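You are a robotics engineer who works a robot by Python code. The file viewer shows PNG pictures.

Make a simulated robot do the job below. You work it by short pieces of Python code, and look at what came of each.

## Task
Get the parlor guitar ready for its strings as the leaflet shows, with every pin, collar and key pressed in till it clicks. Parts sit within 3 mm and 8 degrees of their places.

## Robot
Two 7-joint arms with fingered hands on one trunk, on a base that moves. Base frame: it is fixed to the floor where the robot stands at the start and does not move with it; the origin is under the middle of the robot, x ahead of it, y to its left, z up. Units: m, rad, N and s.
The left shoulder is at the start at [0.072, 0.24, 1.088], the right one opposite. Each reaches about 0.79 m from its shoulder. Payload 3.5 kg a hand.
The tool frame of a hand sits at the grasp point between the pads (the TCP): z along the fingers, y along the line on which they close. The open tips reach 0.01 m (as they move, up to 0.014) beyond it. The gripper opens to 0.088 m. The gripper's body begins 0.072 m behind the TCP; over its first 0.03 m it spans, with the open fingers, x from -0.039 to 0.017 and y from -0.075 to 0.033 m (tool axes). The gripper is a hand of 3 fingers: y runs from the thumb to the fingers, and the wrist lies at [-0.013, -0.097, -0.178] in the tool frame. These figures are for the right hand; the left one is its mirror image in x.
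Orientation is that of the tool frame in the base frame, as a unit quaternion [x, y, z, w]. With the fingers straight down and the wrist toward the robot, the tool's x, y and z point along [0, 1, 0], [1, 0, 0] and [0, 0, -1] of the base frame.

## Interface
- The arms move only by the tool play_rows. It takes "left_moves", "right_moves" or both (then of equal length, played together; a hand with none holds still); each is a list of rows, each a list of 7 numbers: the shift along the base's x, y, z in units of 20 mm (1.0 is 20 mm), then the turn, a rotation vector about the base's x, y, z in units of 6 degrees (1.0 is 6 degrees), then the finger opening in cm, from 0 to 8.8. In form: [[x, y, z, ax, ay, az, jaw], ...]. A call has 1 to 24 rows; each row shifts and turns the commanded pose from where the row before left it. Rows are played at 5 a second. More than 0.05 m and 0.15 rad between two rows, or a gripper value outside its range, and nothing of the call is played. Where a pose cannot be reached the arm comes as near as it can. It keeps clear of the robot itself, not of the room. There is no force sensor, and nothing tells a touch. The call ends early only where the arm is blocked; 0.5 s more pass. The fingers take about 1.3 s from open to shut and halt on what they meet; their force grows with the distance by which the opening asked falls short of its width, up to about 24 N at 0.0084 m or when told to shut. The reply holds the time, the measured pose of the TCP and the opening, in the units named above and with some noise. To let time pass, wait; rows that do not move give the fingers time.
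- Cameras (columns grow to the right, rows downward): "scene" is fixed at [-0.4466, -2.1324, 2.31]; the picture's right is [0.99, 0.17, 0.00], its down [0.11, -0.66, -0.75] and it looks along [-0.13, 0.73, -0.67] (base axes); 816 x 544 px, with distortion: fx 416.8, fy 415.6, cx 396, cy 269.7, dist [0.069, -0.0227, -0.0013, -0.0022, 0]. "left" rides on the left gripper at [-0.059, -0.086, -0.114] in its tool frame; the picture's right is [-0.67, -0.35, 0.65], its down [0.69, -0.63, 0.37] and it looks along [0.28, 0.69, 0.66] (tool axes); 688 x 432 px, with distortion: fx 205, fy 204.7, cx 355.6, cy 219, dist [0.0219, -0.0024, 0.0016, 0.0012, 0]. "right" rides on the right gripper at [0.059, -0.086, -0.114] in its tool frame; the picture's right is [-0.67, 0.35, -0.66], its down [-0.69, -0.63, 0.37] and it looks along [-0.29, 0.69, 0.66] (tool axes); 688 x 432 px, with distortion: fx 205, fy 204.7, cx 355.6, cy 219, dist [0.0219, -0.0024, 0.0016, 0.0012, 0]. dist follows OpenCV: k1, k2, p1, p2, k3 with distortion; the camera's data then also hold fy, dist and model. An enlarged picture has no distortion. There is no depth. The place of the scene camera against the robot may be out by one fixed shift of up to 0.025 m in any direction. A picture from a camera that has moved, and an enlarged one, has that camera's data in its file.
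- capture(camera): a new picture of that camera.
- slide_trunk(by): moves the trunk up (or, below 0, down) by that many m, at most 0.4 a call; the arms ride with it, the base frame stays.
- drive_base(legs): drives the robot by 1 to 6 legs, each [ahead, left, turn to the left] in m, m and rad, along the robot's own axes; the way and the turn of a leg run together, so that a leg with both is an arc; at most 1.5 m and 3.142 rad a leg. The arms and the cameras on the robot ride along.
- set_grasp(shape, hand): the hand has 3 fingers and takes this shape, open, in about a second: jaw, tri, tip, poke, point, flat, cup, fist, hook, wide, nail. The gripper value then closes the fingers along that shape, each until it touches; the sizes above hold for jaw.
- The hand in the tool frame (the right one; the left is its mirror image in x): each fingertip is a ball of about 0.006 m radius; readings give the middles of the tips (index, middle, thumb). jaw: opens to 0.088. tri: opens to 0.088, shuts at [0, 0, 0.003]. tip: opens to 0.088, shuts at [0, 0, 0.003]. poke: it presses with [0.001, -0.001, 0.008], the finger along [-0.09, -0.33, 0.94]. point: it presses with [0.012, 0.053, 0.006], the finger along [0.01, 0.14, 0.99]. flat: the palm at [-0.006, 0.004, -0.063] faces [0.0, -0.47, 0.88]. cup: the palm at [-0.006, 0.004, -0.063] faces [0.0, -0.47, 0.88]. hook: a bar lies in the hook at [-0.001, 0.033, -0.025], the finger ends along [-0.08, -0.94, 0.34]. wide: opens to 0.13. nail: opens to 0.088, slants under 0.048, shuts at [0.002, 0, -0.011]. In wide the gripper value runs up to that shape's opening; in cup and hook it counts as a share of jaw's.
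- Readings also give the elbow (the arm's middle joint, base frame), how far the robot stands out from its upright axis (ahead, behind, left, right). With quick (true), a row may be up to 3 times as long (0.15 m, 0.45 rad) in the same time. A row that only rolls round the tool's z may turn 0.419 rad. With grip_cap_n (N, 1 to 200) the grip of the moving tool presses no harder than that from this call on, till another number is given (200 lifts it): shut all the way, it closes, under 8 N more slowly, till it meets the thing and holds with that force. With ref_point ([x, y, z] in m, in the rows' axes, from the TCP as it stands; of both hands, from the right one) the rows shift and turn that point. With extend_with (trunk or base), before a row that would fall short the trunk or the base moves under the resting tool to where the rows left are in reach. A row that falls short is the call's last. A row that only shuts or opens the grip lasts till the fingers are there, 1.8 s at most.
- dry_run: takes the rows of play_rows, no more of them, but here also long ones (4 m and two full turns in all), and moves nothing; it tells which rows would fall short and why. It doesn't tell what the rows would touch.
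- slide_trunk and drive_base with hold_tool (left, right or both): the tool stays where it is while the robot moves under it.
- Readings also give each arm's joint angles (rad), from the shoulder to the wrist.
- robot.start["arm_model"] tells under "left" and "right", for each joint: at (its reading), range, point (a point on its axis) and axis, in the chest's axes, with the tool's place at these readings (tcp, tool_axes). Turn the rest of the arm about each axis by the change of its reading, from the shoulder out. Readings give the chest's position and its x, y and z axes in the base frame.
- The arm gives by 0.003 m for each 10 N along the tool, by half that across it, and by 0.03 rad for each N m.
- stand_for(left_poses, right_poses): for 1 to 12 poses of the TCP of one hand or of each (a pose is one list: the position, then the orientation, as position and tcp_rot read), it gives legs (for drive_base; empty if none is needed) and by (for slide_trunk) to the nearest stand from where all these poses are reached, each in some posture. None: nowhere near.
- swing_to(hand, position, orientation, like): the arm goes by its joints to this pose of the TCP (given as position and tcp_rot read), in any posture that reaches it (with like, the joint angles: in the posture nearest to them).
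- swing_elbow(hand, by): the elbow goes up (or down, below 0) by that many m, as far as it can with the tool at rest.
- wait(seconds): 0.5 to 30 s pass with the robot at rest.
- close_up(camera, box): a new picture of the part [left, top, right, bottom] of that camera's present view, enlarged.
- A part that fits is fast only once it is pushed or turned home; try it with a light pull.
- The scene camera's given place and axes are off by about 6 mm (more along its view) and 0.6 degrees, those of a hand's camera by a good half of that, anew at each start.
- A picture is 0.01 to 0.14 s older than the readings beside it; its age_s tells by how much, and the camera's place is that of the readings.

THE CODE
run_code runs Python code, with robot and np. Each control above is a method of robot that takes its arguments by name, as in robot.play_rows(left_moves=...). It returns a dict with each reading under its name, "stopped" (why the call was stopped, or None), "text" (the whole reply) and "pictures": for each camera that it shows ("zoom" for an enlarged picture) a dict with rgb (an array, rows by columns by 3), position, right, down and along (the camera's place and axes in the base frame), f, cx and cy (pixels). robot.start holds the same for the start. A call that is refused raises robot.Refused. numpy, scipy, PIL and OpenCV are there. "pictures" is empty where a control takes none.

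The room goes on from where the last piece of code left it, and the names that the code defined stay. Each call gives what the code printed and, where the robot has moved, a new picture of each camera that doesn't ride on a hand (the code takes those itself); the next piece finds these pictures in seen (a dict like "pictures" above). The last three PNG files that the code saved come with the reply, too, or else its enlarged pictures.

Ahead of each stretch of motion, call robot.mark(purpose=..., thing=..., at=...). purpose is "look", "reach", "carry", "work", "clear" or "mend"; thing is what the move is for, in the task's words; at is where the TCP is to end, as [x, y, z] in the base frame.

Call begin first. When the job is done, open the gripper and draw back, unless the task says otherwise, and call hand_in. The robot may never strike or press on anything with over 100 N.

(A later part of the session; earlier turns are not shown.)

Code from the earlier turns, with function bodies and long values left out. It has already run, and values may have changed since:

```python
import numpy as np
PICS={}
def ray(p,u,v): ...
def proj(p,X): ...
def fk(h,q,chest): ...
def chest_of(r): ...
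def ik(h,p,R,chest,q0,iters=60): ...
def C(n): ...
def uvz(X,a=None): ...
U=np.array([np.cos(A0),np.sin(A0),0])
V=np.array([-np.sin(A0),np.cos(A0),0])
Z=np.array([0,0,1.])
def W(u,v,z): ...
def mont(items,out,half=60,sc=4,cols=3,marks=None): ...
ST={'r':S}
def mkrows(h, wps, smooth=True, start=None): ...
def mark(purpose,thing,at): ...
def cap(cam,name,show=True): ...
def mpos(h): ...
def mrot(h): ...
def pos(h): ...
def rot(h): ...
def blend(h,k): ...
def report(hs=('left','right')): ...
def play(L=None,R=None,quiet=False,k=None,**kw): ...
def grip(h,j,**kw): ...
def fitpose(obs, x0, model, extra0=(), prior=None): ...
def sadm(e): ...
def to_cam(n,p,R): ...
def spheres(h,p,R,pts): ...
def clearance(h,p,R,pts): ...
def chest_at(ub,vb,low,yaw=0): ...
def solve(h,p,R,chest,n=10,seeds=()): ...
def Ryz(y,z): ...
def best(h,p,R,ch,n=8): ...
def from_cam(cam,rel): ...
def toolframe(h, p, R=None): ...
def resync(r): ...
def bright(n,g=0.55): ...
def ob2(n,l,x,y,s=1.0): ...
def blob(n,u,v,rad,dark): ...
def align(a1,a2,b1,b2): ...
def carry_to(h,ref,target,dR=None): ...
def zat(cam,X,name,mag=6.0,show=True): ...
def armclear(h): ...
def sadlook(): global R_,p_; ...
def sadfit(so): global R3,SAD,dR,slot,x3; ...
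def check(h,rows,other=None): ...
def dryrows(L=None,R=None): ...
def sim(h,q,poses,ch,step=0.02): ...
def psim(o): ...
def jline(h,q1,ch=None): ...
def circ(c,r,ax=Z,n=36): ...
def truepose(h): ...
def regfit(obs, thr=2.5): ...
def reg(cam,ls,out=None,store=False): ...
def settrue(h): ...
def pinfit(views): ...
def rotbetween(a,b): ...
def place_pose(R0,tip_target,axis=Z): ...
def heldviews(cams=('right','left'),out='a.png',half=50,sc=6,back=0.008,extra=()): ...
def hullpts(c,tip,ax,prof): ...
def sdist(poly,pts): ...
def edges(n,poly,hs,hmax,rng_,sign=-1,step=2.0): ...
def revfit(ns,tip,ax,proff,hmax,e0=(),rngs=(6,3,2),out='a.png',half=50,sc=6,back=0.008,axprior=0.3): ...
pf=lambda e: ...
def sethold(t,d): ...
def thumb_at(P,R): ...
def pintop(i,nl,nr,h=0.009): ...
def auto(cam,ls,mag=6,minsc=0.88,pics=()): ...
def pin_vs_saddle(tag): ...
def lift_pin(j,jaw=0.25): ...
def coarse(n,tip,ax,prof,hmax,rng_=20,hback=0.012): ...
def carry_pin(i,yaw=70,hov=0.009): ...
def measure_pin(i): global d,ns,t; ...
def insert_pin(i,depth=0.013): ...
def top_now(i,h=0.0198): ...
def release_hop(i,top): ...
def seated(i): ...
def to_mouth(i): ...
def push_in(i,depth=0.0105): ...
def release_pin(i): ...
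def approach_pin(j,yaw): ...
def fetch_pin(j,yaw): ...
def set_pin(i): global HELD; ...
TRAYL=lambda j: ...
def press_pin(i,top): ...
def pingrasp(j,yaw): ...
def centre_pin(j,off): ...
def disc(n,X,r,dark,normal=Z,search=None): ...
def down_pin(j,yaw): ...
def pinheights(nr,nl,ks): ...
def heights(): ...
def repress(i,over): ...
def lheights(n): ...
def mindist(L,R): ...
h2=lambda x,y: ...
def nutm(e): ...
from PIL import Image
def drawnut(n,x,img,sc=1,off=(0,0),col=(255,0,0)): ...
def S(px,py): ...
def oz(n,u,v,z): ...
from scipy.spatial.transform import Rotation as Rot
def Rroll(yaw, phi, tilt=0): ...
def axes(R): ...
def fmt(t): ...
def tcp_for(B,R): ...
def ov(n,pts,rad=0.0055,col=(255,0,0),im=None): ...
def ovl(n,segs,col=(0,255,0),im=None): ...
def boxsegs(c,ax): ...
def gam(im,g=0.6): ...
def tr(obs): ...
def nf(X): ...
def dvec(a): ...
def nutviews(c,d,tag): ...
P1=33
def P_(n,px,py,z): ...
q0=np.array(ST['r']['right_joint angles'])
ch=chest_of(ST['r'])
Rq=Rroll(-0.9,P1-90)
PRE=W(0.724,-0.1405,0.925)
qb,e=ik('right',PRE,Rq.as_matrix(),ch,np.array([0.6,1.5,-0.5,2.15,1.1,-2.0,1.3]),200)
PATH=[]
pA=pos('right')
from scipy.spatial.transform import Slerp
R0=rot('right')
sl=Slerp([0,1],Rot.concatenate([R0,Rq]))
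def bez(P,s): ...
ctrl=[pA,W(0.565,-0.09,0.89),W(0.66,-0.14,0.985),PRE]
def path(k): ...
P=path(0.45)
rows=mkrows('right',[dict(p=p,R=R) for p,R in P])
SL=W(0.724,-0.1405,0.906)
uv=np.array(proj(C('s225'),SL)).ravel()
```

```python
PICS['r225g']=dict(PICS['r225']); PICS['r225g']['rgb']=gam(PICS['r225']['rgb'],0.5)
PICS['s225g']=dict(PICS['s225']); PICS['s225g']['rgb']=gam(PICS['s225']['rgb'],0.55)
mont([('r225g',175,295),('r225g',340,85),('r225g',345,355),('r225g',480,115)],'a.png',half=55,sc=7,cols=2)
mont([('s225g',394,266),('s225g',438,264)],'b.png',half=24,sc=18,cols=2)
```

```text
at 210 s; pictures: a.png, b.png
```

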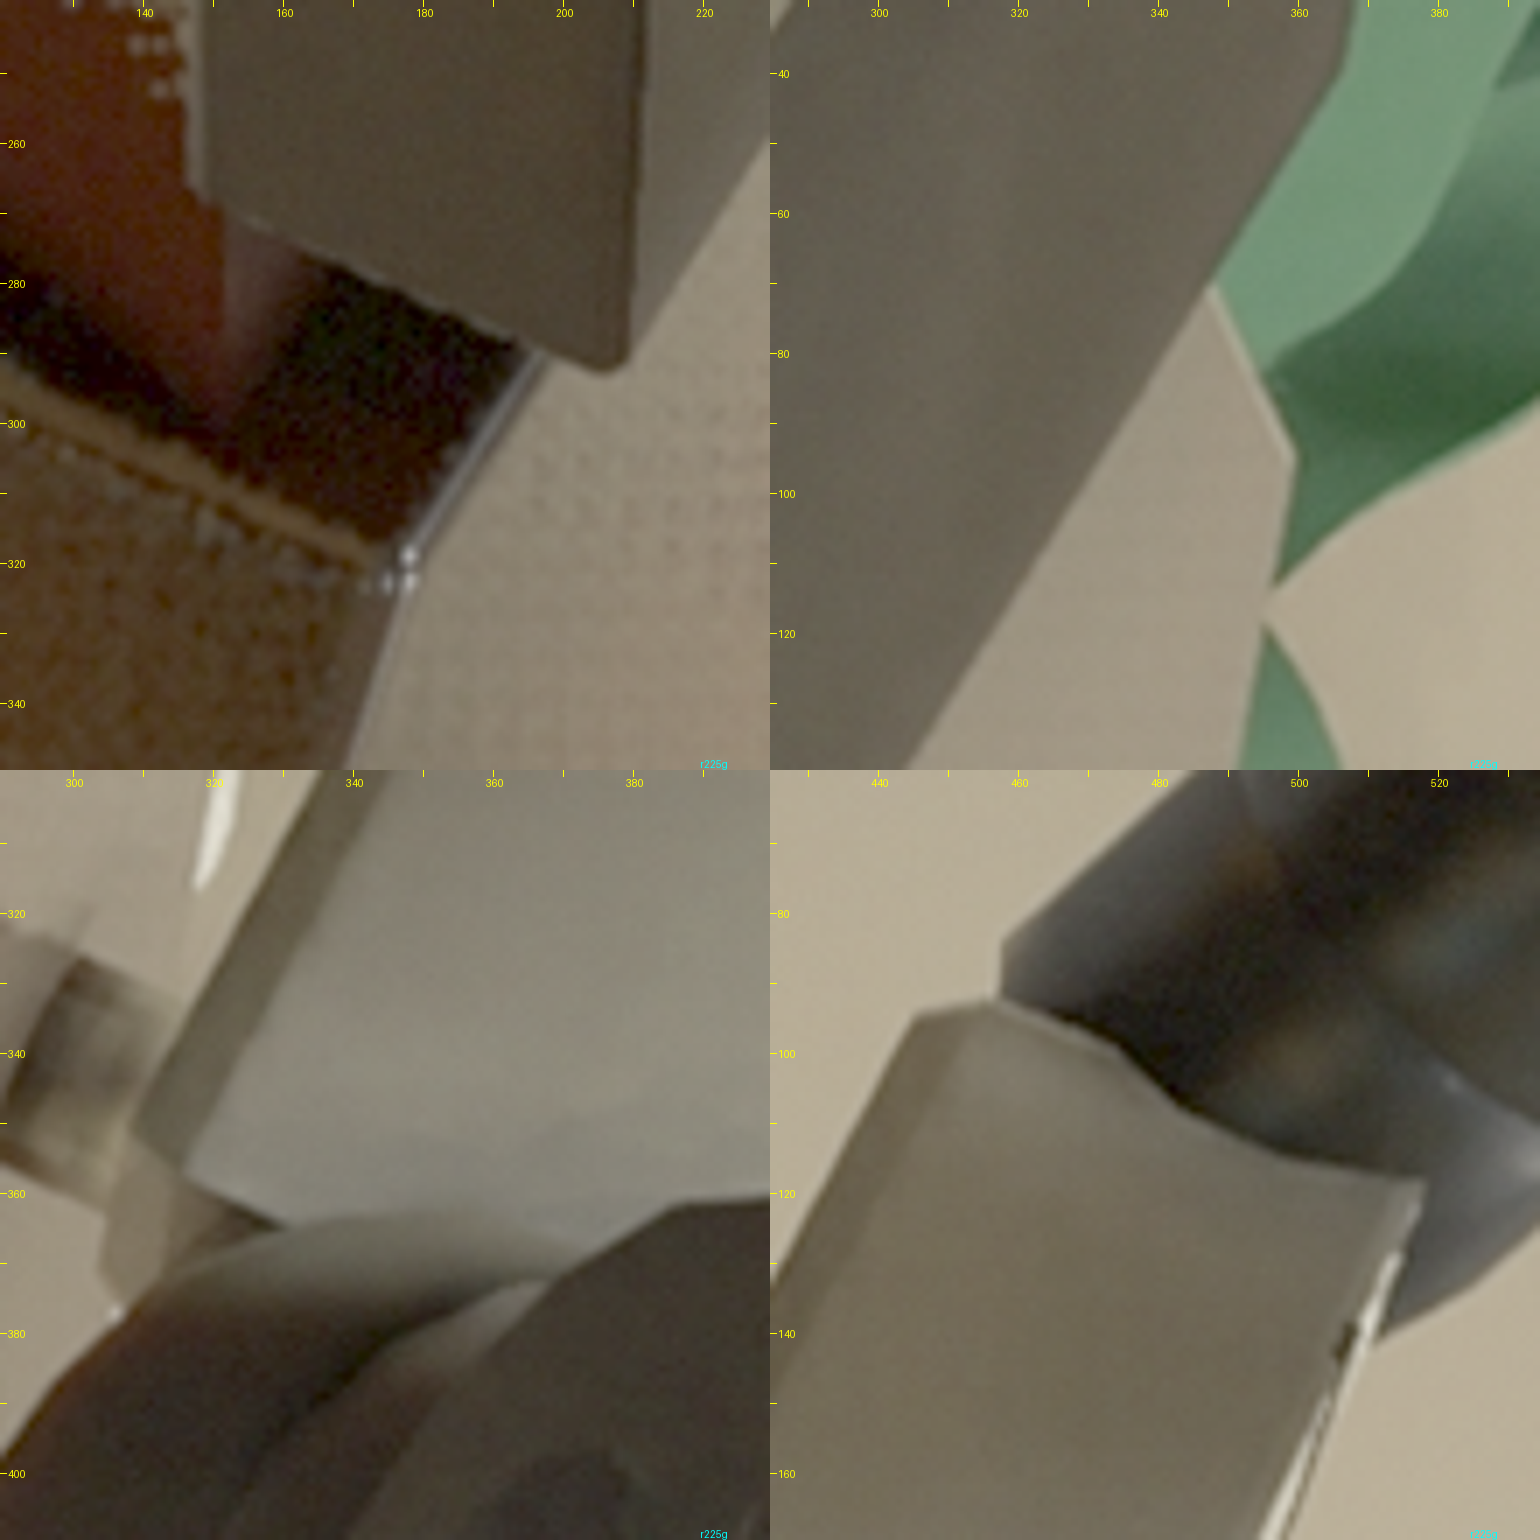

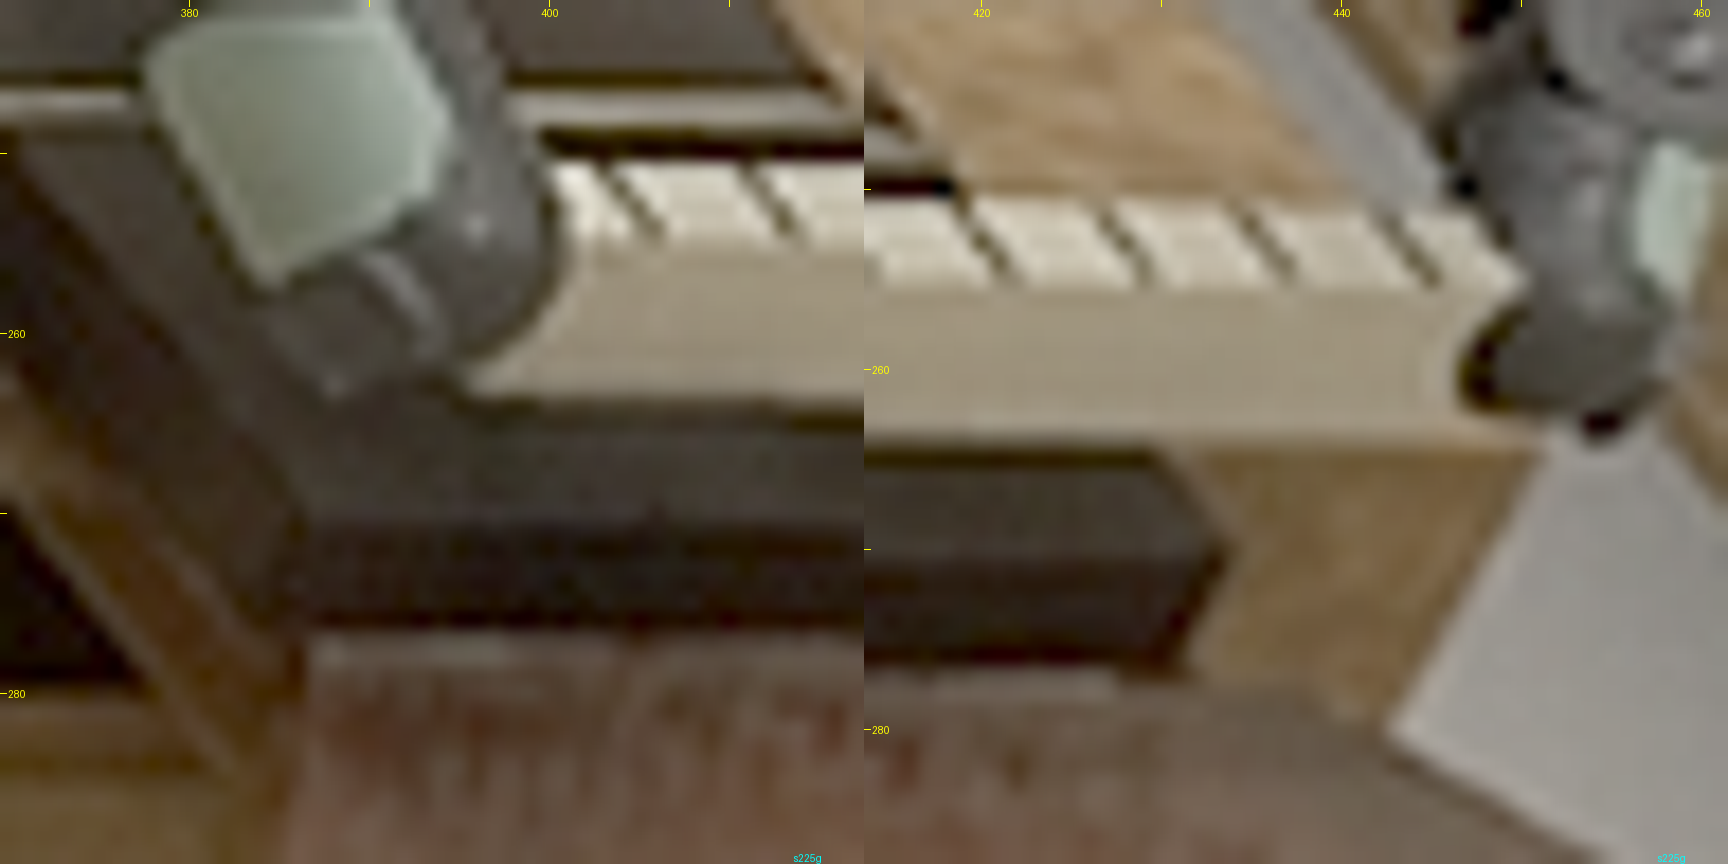

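```python
mont([('r225g',480,200),('r225g',430,310)],'a.png',half=55,sc=7,cols=2)
def T2(lab,a,b):
    X,res=tr([('r225',*a),('s225',*b)]); print(lab,np.round(uvz(X)*1000,1),res); return X
fbn=T2('fbn',(209.5,293.5),(386.5,270.5)); fbf=T2('fbf',(366,38),(433.5,270.3)); hs=T2('hs',(177.5,321),(386.5,277.2))
for lab,a,b in [('g6',(507,141),(442,251.2)),('g5',(489,179),(434,251)),('g4',(470,219),(426.3,250.9)),('g3',(450,263),(418.8,250.7)),('g2',(430,310),(411,250.6)),('g1',(408,358),(402.8,250.5))]: T2(lab,a,b)
```

```text
fbn [ 704.1 -135.5  905.1] [np.float64(0.77), np.float64(0.77)]
fbf [ 747.1 -134.6  905. ] [np.float64(0.79), np.float64(0.79)]
hs [ 702.5 -141.8  902.1] [np.float64(0.75), np.float64(0.75)]
g6 [ 742.8 -137.5  928.4] [np.float64(0.5), np.float64(0.5)]
g5 [ 735.7 -137.3  928.3] [np.float64(0.48), np.float64(0.48)]
g4 [ 728.8 -137.2  928.3] [np.float64(0.45), np.float64(0.45)]
g3 [ 721.9 -137.3  928.5] [np.float64(0.35), np.float64(0.35)]
g2 [ 714.9 -137.3  928.6] [np.float64(0.41), np.float64(0.41)]
g1 [ 707.8 -136.9  928.6] [np.float64(0.55), np.float64(0.55)]
at 210 s; pictures: a.png
```

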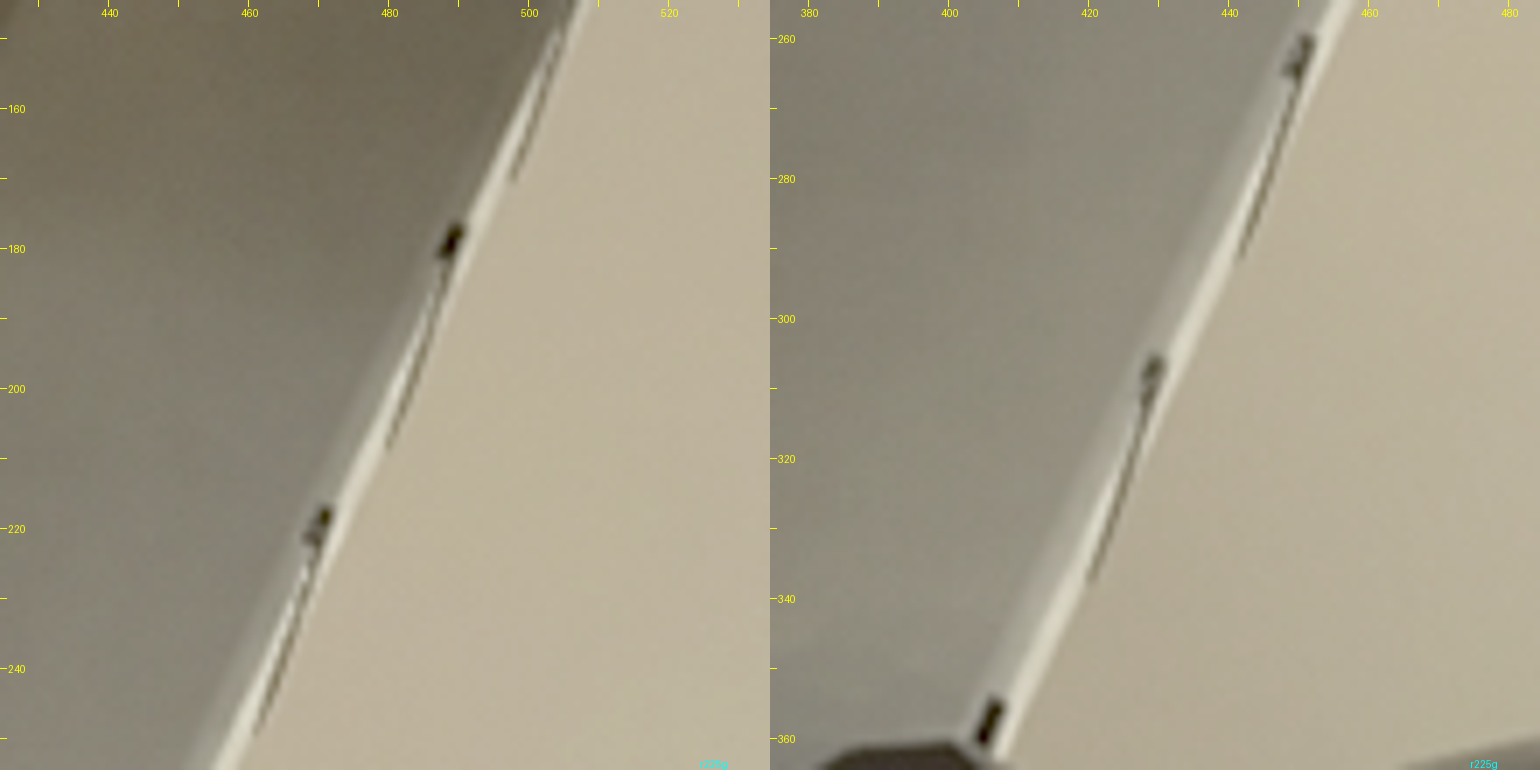

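```python
def onu(n,u,v,uu):
    o,d=ray(C(n),u,v); t=(uu-o@U)/(d@U); return o+t*d
for lab,(a,b),uu in [('near chamfer +v',(316,357.5),0.7034),('near bottom +v',(308,351),0.7042),('near bottom -v',(303.5,371),0.7042),('far top',(518,118.5),0.7472),('far chamfer',(457,92),0.7472),('far bottom',(445,94.5),0.7464),('fb low',(147,267),0.7041),('fbn',(209.5,293.5),0.7041),('hs',(177.5,321),0.7041),('slot bottom',(152,301),0.7041)]:
    print(lab,np.round(uvz(onu('r225',a,b,uu))*1000,1))
Rq=Rot.from_rotvec([0,0,np.radians(1.3)])*rot('right')
rows=mkrows('right',[dict(d=0.0002*U+0.001*V-0.009*Z,R=Rq,n=2),dict(d=-0.005*Z,n=2)],smooth=False)
play(R=rows)
def slotviews(tag):
    zat('right',SL+0.003*Z,'r'+tag,show=False); zat('scene',SL,'s'+tag,show=False)
    for n,g in (('r'+tag,0.5),('s'+tag,0.55)):
        PICS[n+'g']=dict(PICS[n]); PICS[n+'g']['rgb']=gam(PICS[n]['rgb'],g)
    Image.fromarray(PICS['r'+tag+'g']['rgb']).resize((1376,864),Image.LANCZOS).save('a.png')
    mont([('s'+tag+'g',394,270),('s'+tag+'g',432,270)],'b.png',half=24,sc=18,cols=2)
slotviews('226')
```

```text
near chamfer +v [ 703.4 -136.5  919.7]
near bottom +v [ 704.2 -137.5  918.4]
near bottom -v [ 704.2 -142.5  918.3]
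far top [ 747.2 -137.2  928.9]
far chamfer [ 747.2 -137.1  919.8]
far bottom [ 746.4 -137.6  918.4]
fb low [ 704.1 -134.9  898. ]
fbn [ 704.1 -134.5  905.9]
hs [ 704.1 -144.2  902. ]
slot bottom [ 704.1 -142.2  898.7]
right meas [ 724.1 -139.1  910.7] est [ 723.7 -139.5  911.3] drot [-0.15 -0.    0.06] open 0.0405 elbow [ 0.474 -0.132  1.227] q [-0.913, 2.48, 0.661, 2.047, 1.119, -1.609, 1.656] t 211.2
at 211 s; pictures: scene, a.png, b.png
```

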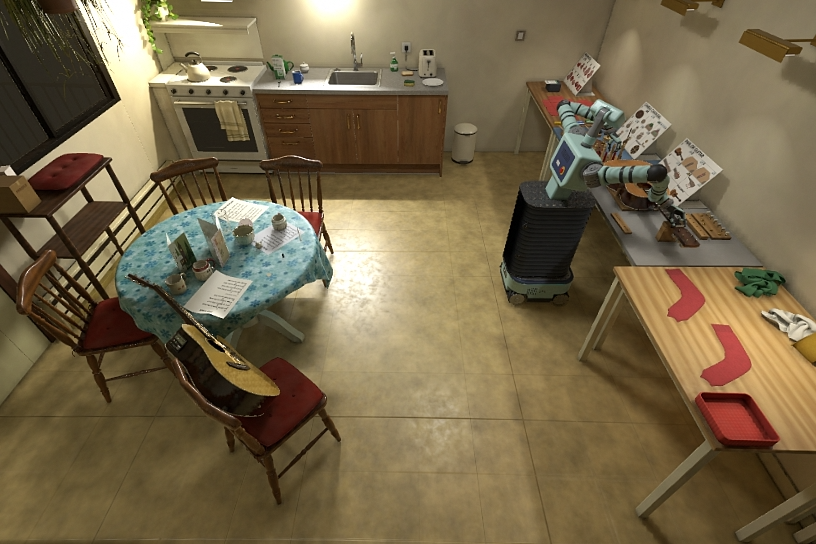

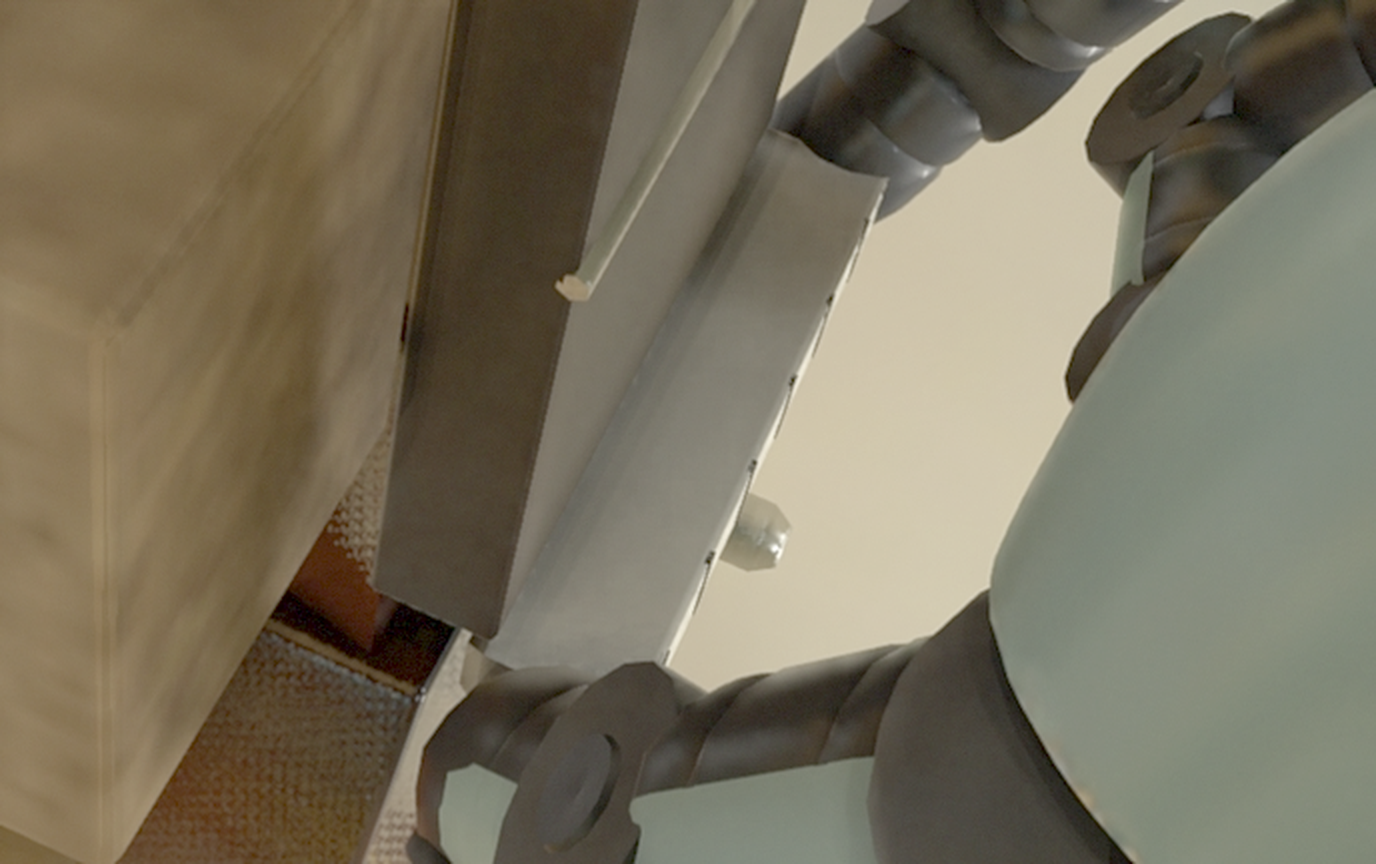

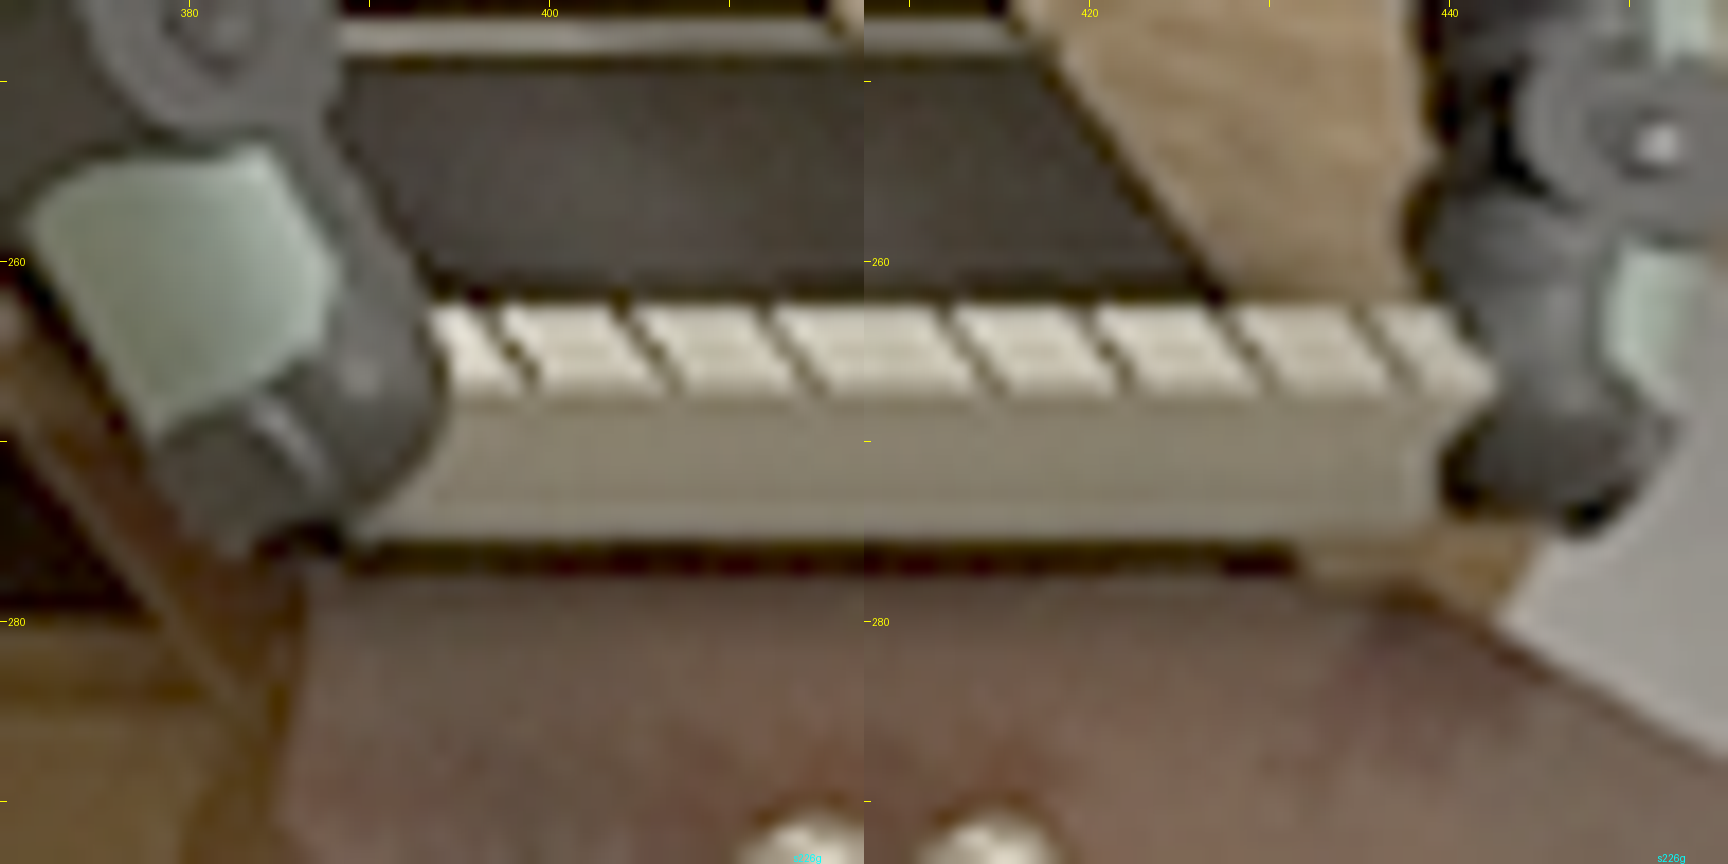

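```python
def T3(tag,lab,a,b):
    X,res=tr([('r'+tag,*a),('s'+tag,*b)]); print(lab,np.round(uvz(X)*1000,1),res); return X
h=lambda x,y:(x/2-0.25,y/2-0.25)
T3('226','fbn',h(497,642),(386.5,270.5)); T3('226','hs',h(418,697),(386.5,277.2)); T3('226','fbf',h(771,124),(433.5,270.3))
for lab,a,b in [('g6',h(867,223),(435,262.4)),('g5',h(830,300),(427.2,262.4)),('g4',h(793,381),(419.5,262.4)),('g3',h(753,466),(412,262.4)),('g2',h(710,557),(404,262.4))]: T3('226',lab,a,b)
for lab,a in [('near chamfer +v',h(486,655)),('fbn',h(497,642)),('hs',h(418,697))]: print(lab,np.round(uvz(onu('r226',*a,0.7035))*1000,1))
mont([('r226g',235,320)],'a.png',half=40,sc=12,cols=1)
```

```text
fbn [ 703.4 -136.   904.9] [np.float64(0.16), np.float64(0.16)]
hs [ 701.7 -142.2  901.7] [np.float64(0.04), np.float64(0.04)]
fbf [ 746.  -135.7  905. ] [np.float64(0.07), np.float64(0.07)]
g6 [ 742.6 -136.7  914.1] [np.float64(0.46), np.float64(0.46)]
g5 [ 735.5 -136.7  914.1] [np.float64(0.49), np.float64(0.49)]
g4 [ 728.5 -136.7  914.1] [np.float64(0.46), np.float64(0.46)]
g3 [ 721.7 -136.8  914.1] [np.float64(0.48), np.float64(0.48)]
g2 [ 714.6 -136.6  914. ] [np.float64(0.41), np.float64(0.41)]
near chamfer +v [ 703.5 -137.8  904.6]
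fbn [ 703.5 -135.9  905. ]
hs [ 703.5 -145.8  901.1]
at 211 s; pictures: a.png
```

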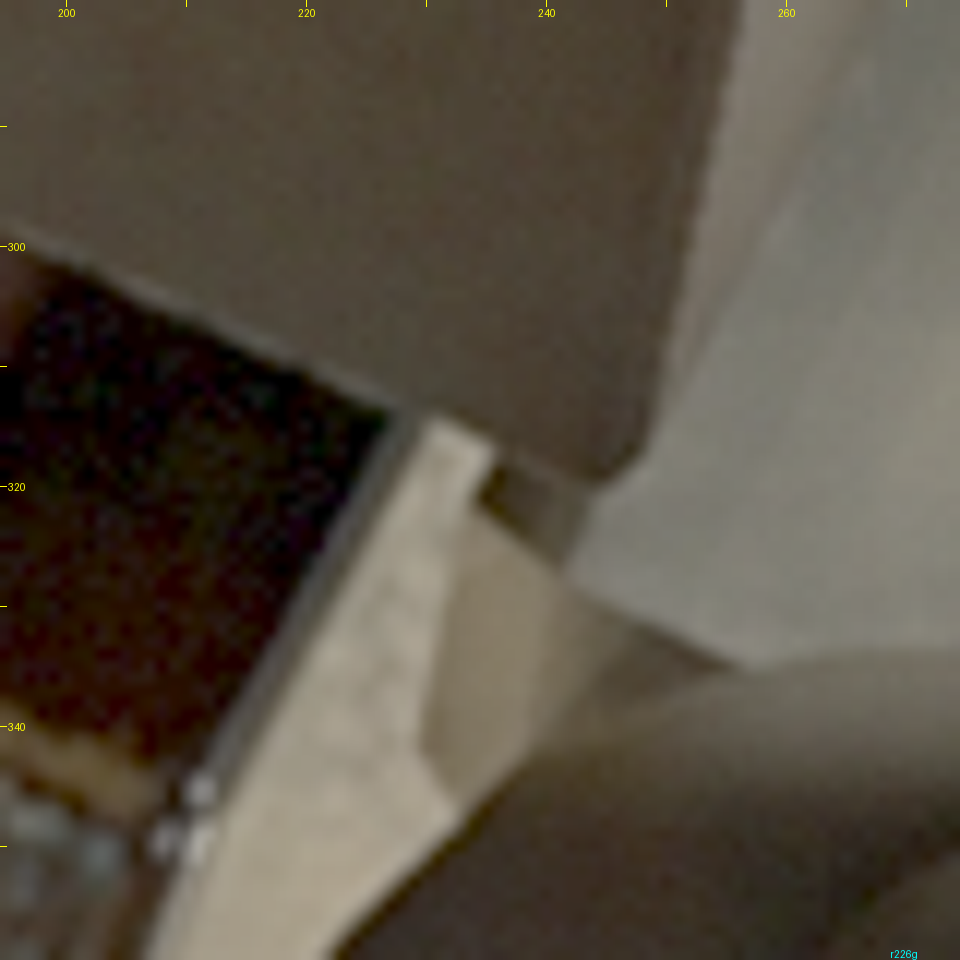

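```python
rows=mkrows('right',[dict(d=-0.0002*U+0.0009*V-0.0004*Z,n=1),dict(d=-0.0046*Z,n=3)],smooth=False)
play(R=rows)
print(ST['r']['right_fingertips'],ST['r']['right_opening'])
slotviews('227')
```

```text
right meas [ 723.5 -138.3  906.5] est [ 723.6 -138.5  906.1] drot [-0.11 -0.    0.04] open 0.0405 elbow [ 0.476 -0.131  1.22 ] q [-0.925, 2.492, 0.66, 2.044, 1.117, -1.609, 1.672] t 212.2
[[0.0005, 0.0259, 0.0034], [-0.0068, -0.0032, -0.0472], [-0.0001, -0.0259, 0.002]] 0.0405
at 212 s; pictures: scene, a.png, b.png
```

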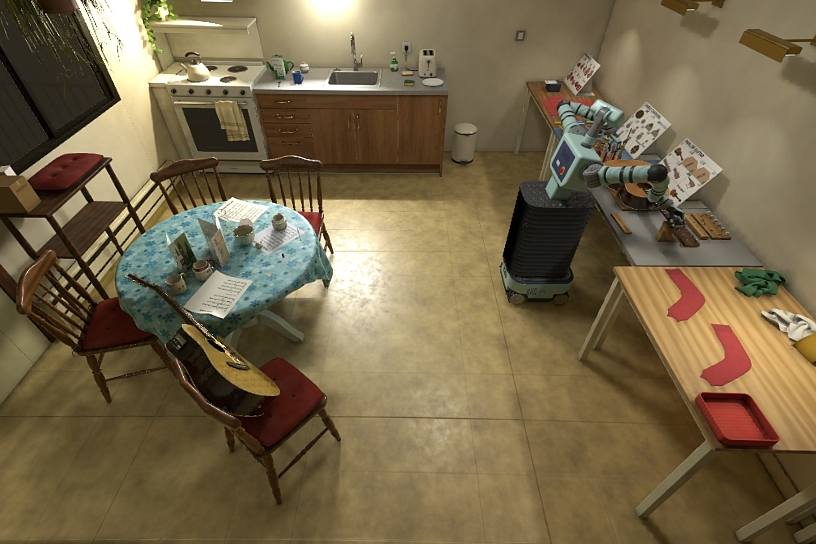

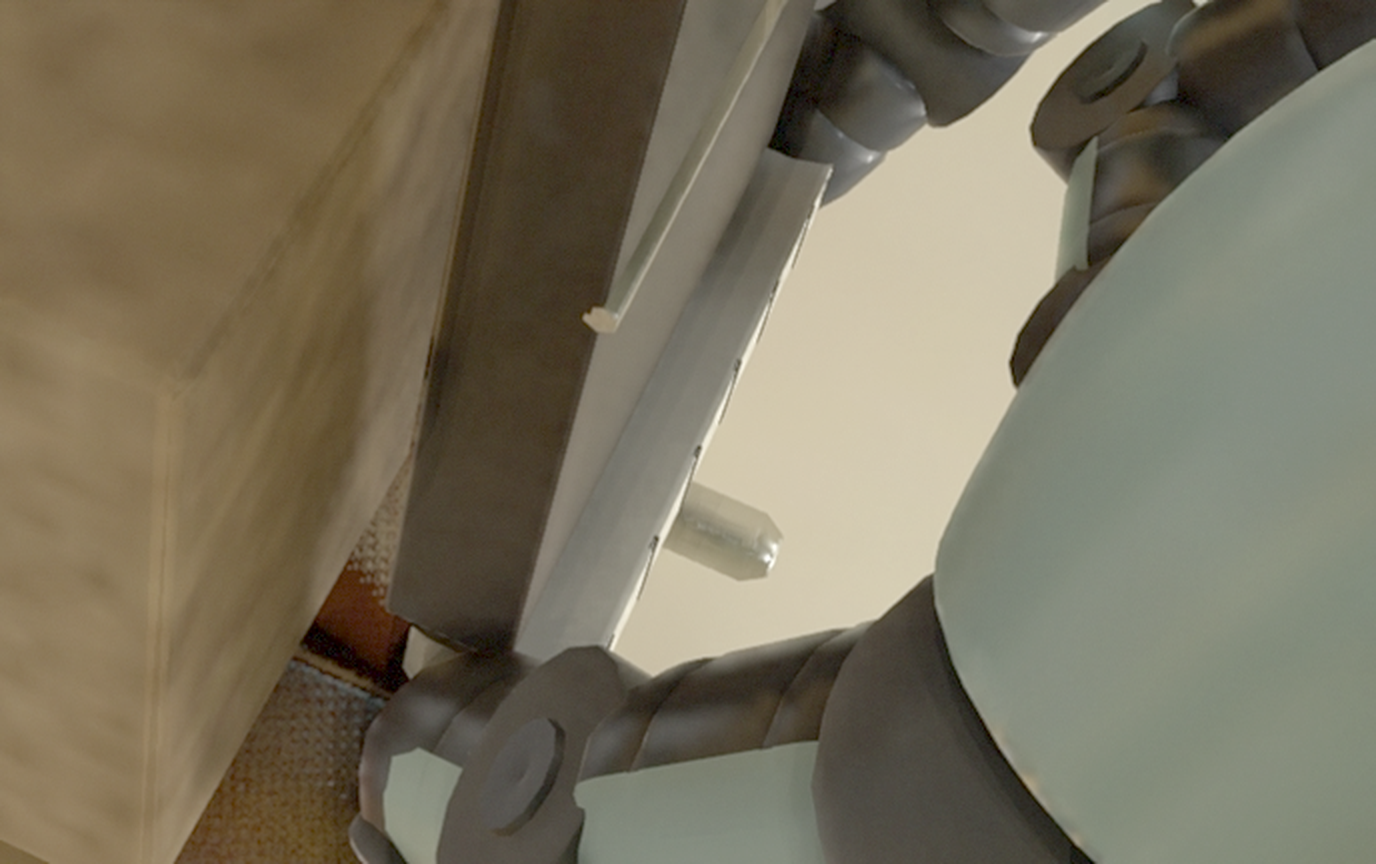

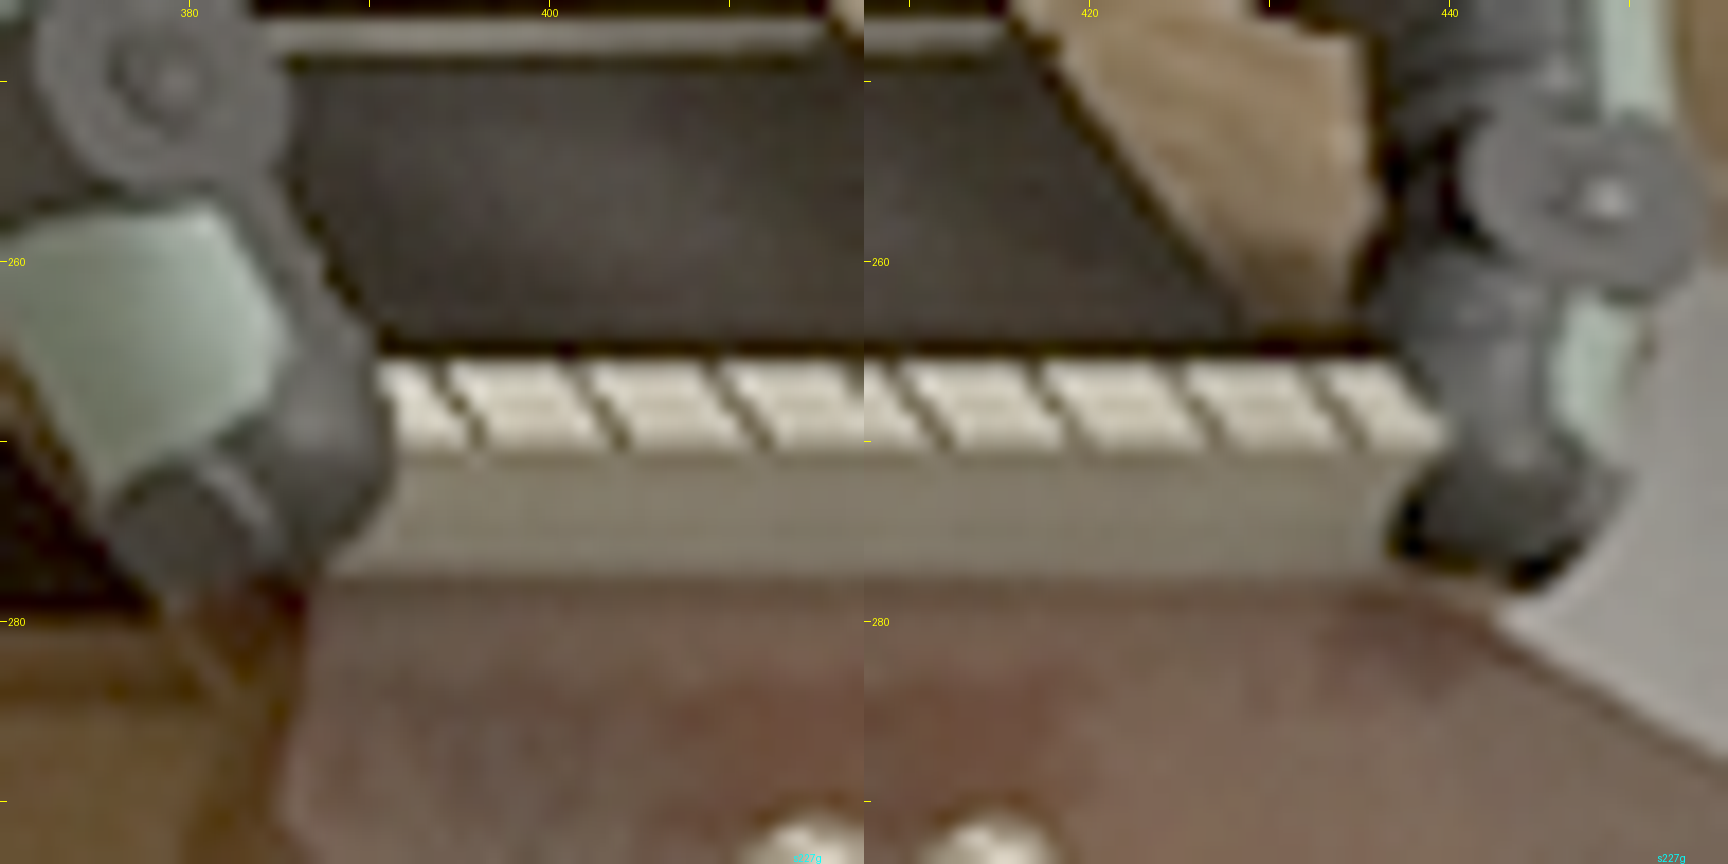

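```python
T3('227','fbn',h(514,655),(386.5,270.5))
for lab,a,b in [('g6',h(813,208),(432.5,265.4)),('g4',h(738,367),(417,265.4)),('g2',h(654,542),(401.5,265.4))]: T3('227',lab,a,b)
mark('work','nut',W(0.7236,-0.1385,0.9035))
rows=mkrows('right',[dict(d=-0.003*Z,n=2)],smooth=False)
play(R=rows)
print(ST['r']['right_fingertips'],ST['r']['right_opening'])
slotviews('228')
```

```text
fbn [ 703.1 -136.5  905.4] [np.float64(0.32), np.float64(0.32)]
g6 [ 742.  -136.5  910.6] [np.float64(0.43), np.float64(0.43)]
g4 [ 727.8 -136.6  910.6] [np.float64(0.48), np.float64(0.48)]
g2 [ 713.9 -136.5  910.5] [np.float64(0.48), np.float64(0.48)]
right meas [ 724.4 -138.6  904.1] est [ 723.5 -138.4  903.2] drot [-0.08 -0.    0.03] open 0.0402 elbow [ 0.482 -0.13   1.222] q [-0.932, 2.499, 0.66, 2.037, 1.112, -1.604, 1.677] t 213.0
[[0.0001, 0.0259, 0.0037], [-0.0068, -0.0032, -0.0472], [-0.0001, -0.0259, 0.002]] 0.0402
at 213 s; pictures: scene, a.png, b.png
```

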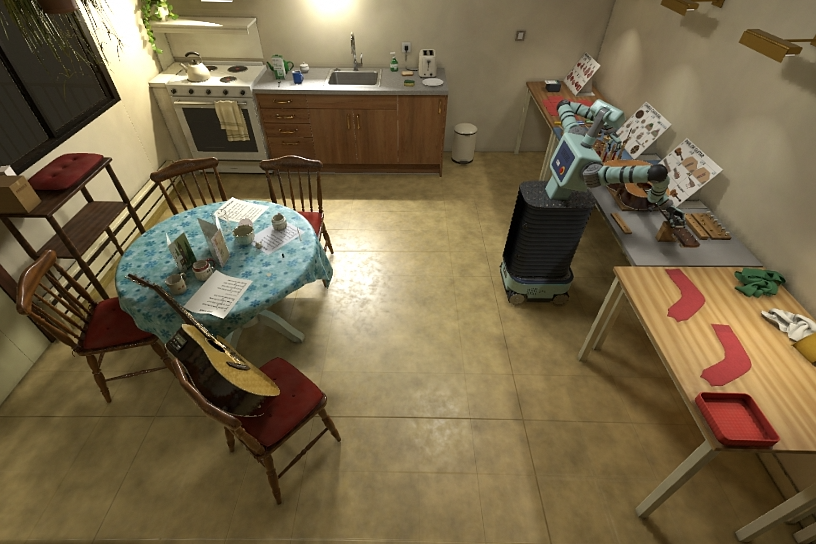

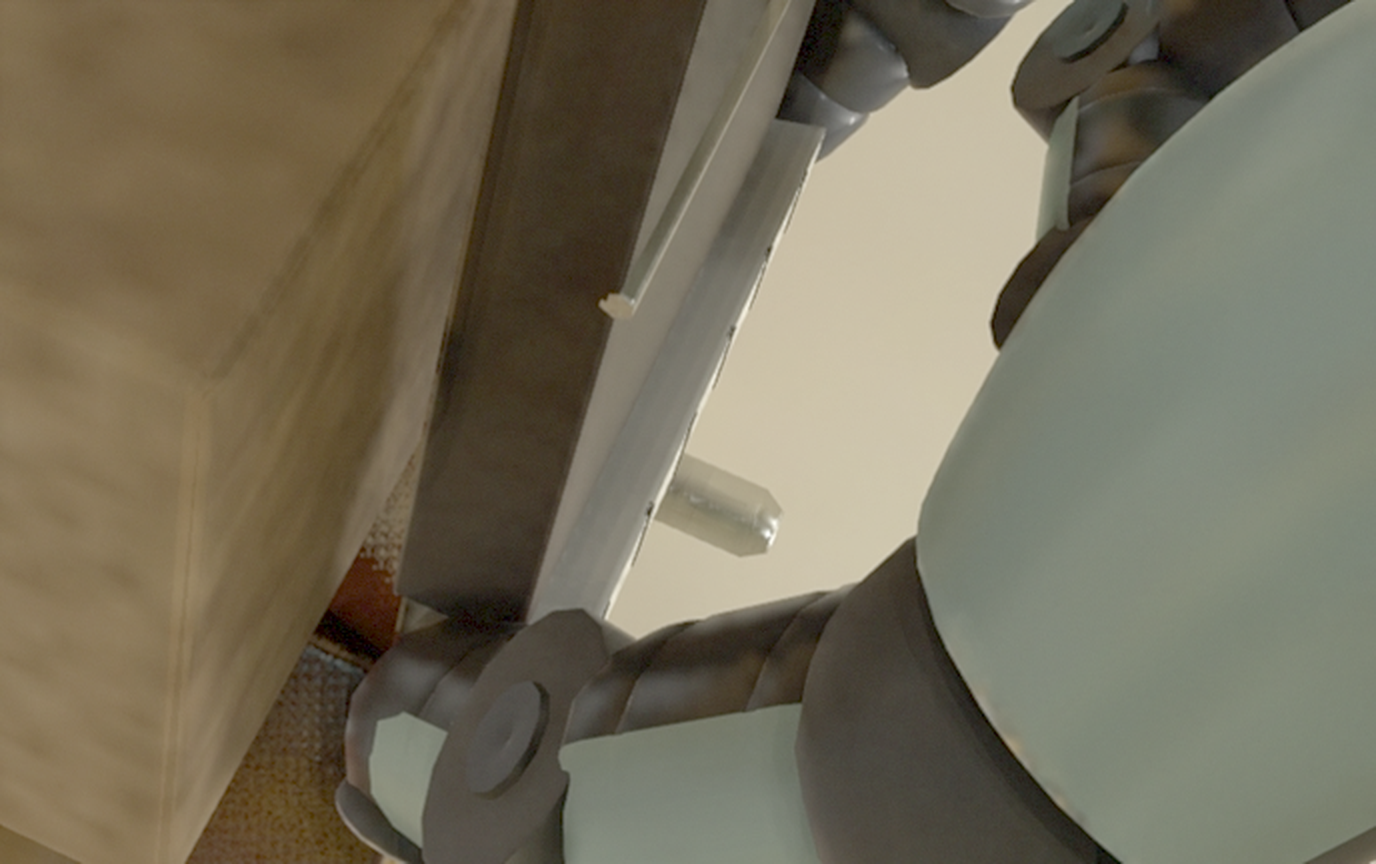

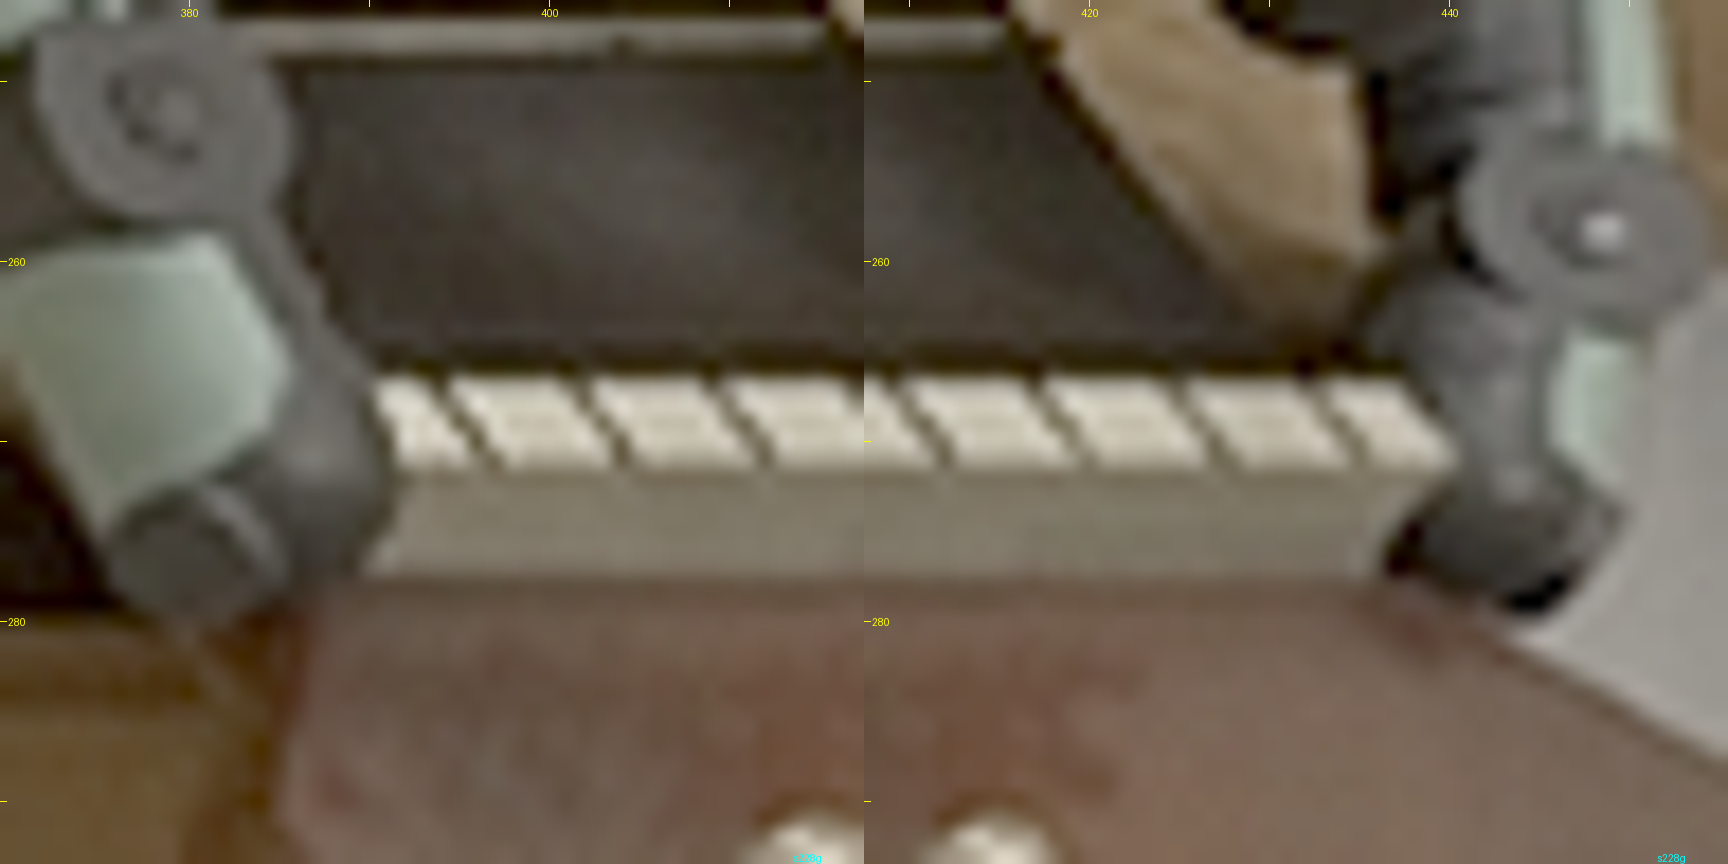

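```python
mark('clear','nut',W(0.74,-0.12,0.99))
q0=np.array(ST['r']['right_joint angles']); ch=chest_of(ST['r'])
wp=[dict(d=0.0007*Z,jaw=5.4,n=1),dict(d=0.012*Z+0.004*V,n=1)]
rows=mkrows('right',wp,smooth=False)
st=(pos('right')+0.0127*Z+0.004*V,rot('right'),5.4)
P=[(pos('right')+0.0127*Z+0.004*V,rot('right')),(W(0.735,-0.125,0.96),Rroll(0,-42))]
psim(sim('right',q0,P,ch))
rows=mkrows('right',wp+[dict(p=P[1][0],R=P[1][1],n=3)],smooth=False)
print(dryrows(None,rows))
play(R=rows,grip_cap_n=5)
cap('right','r229')
zat('right',SL,'r230',mag=5)
zat('scene',W(0.724,-0.2,0.905),'s230',show=False)
uv=np.array(proj(C('s230'),W(0.724,-0.2,0.905))).ravel()
PICS['s230g']=dict(PICS['s230']); PICS['s230g']['rgb']=gam(PICS['s230']['rgb'],0.7)
mont([('s230g',uv[0],uv[1])],'b.png',half=85,sc=6,cols=1)
```

```text
err   0.0 clr   20 thumb/neck     margin 0.07 minq6 1.62 q [-0.9   2.5   0.67  2.04  1.15 -1.62  1.65] elbow [ 0.48 -0.13  1.23]
  err   0.0 clr   34 thumb/neck     margin 0.12 minq6 1.40 q [-0.74  2.31  0.75  2.02  1.29 -1.4   1.37] elbow [ 0.43 -0.16  1.24]
every row is in reach
True
right meas [ 736.9 -125.8  958.6] est [ 735. -125.  960.] drot [ 0.29 -0.12  0.24] open 0.0532 elbow [ 0.428 -0.164  1.235] q [-0.728, 2.3, 0.733, 2.026, 1.283, -1.384, 1.363] t 215.8
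at 216 s; pictures: scene, r229.png, r230.png, b.png
```

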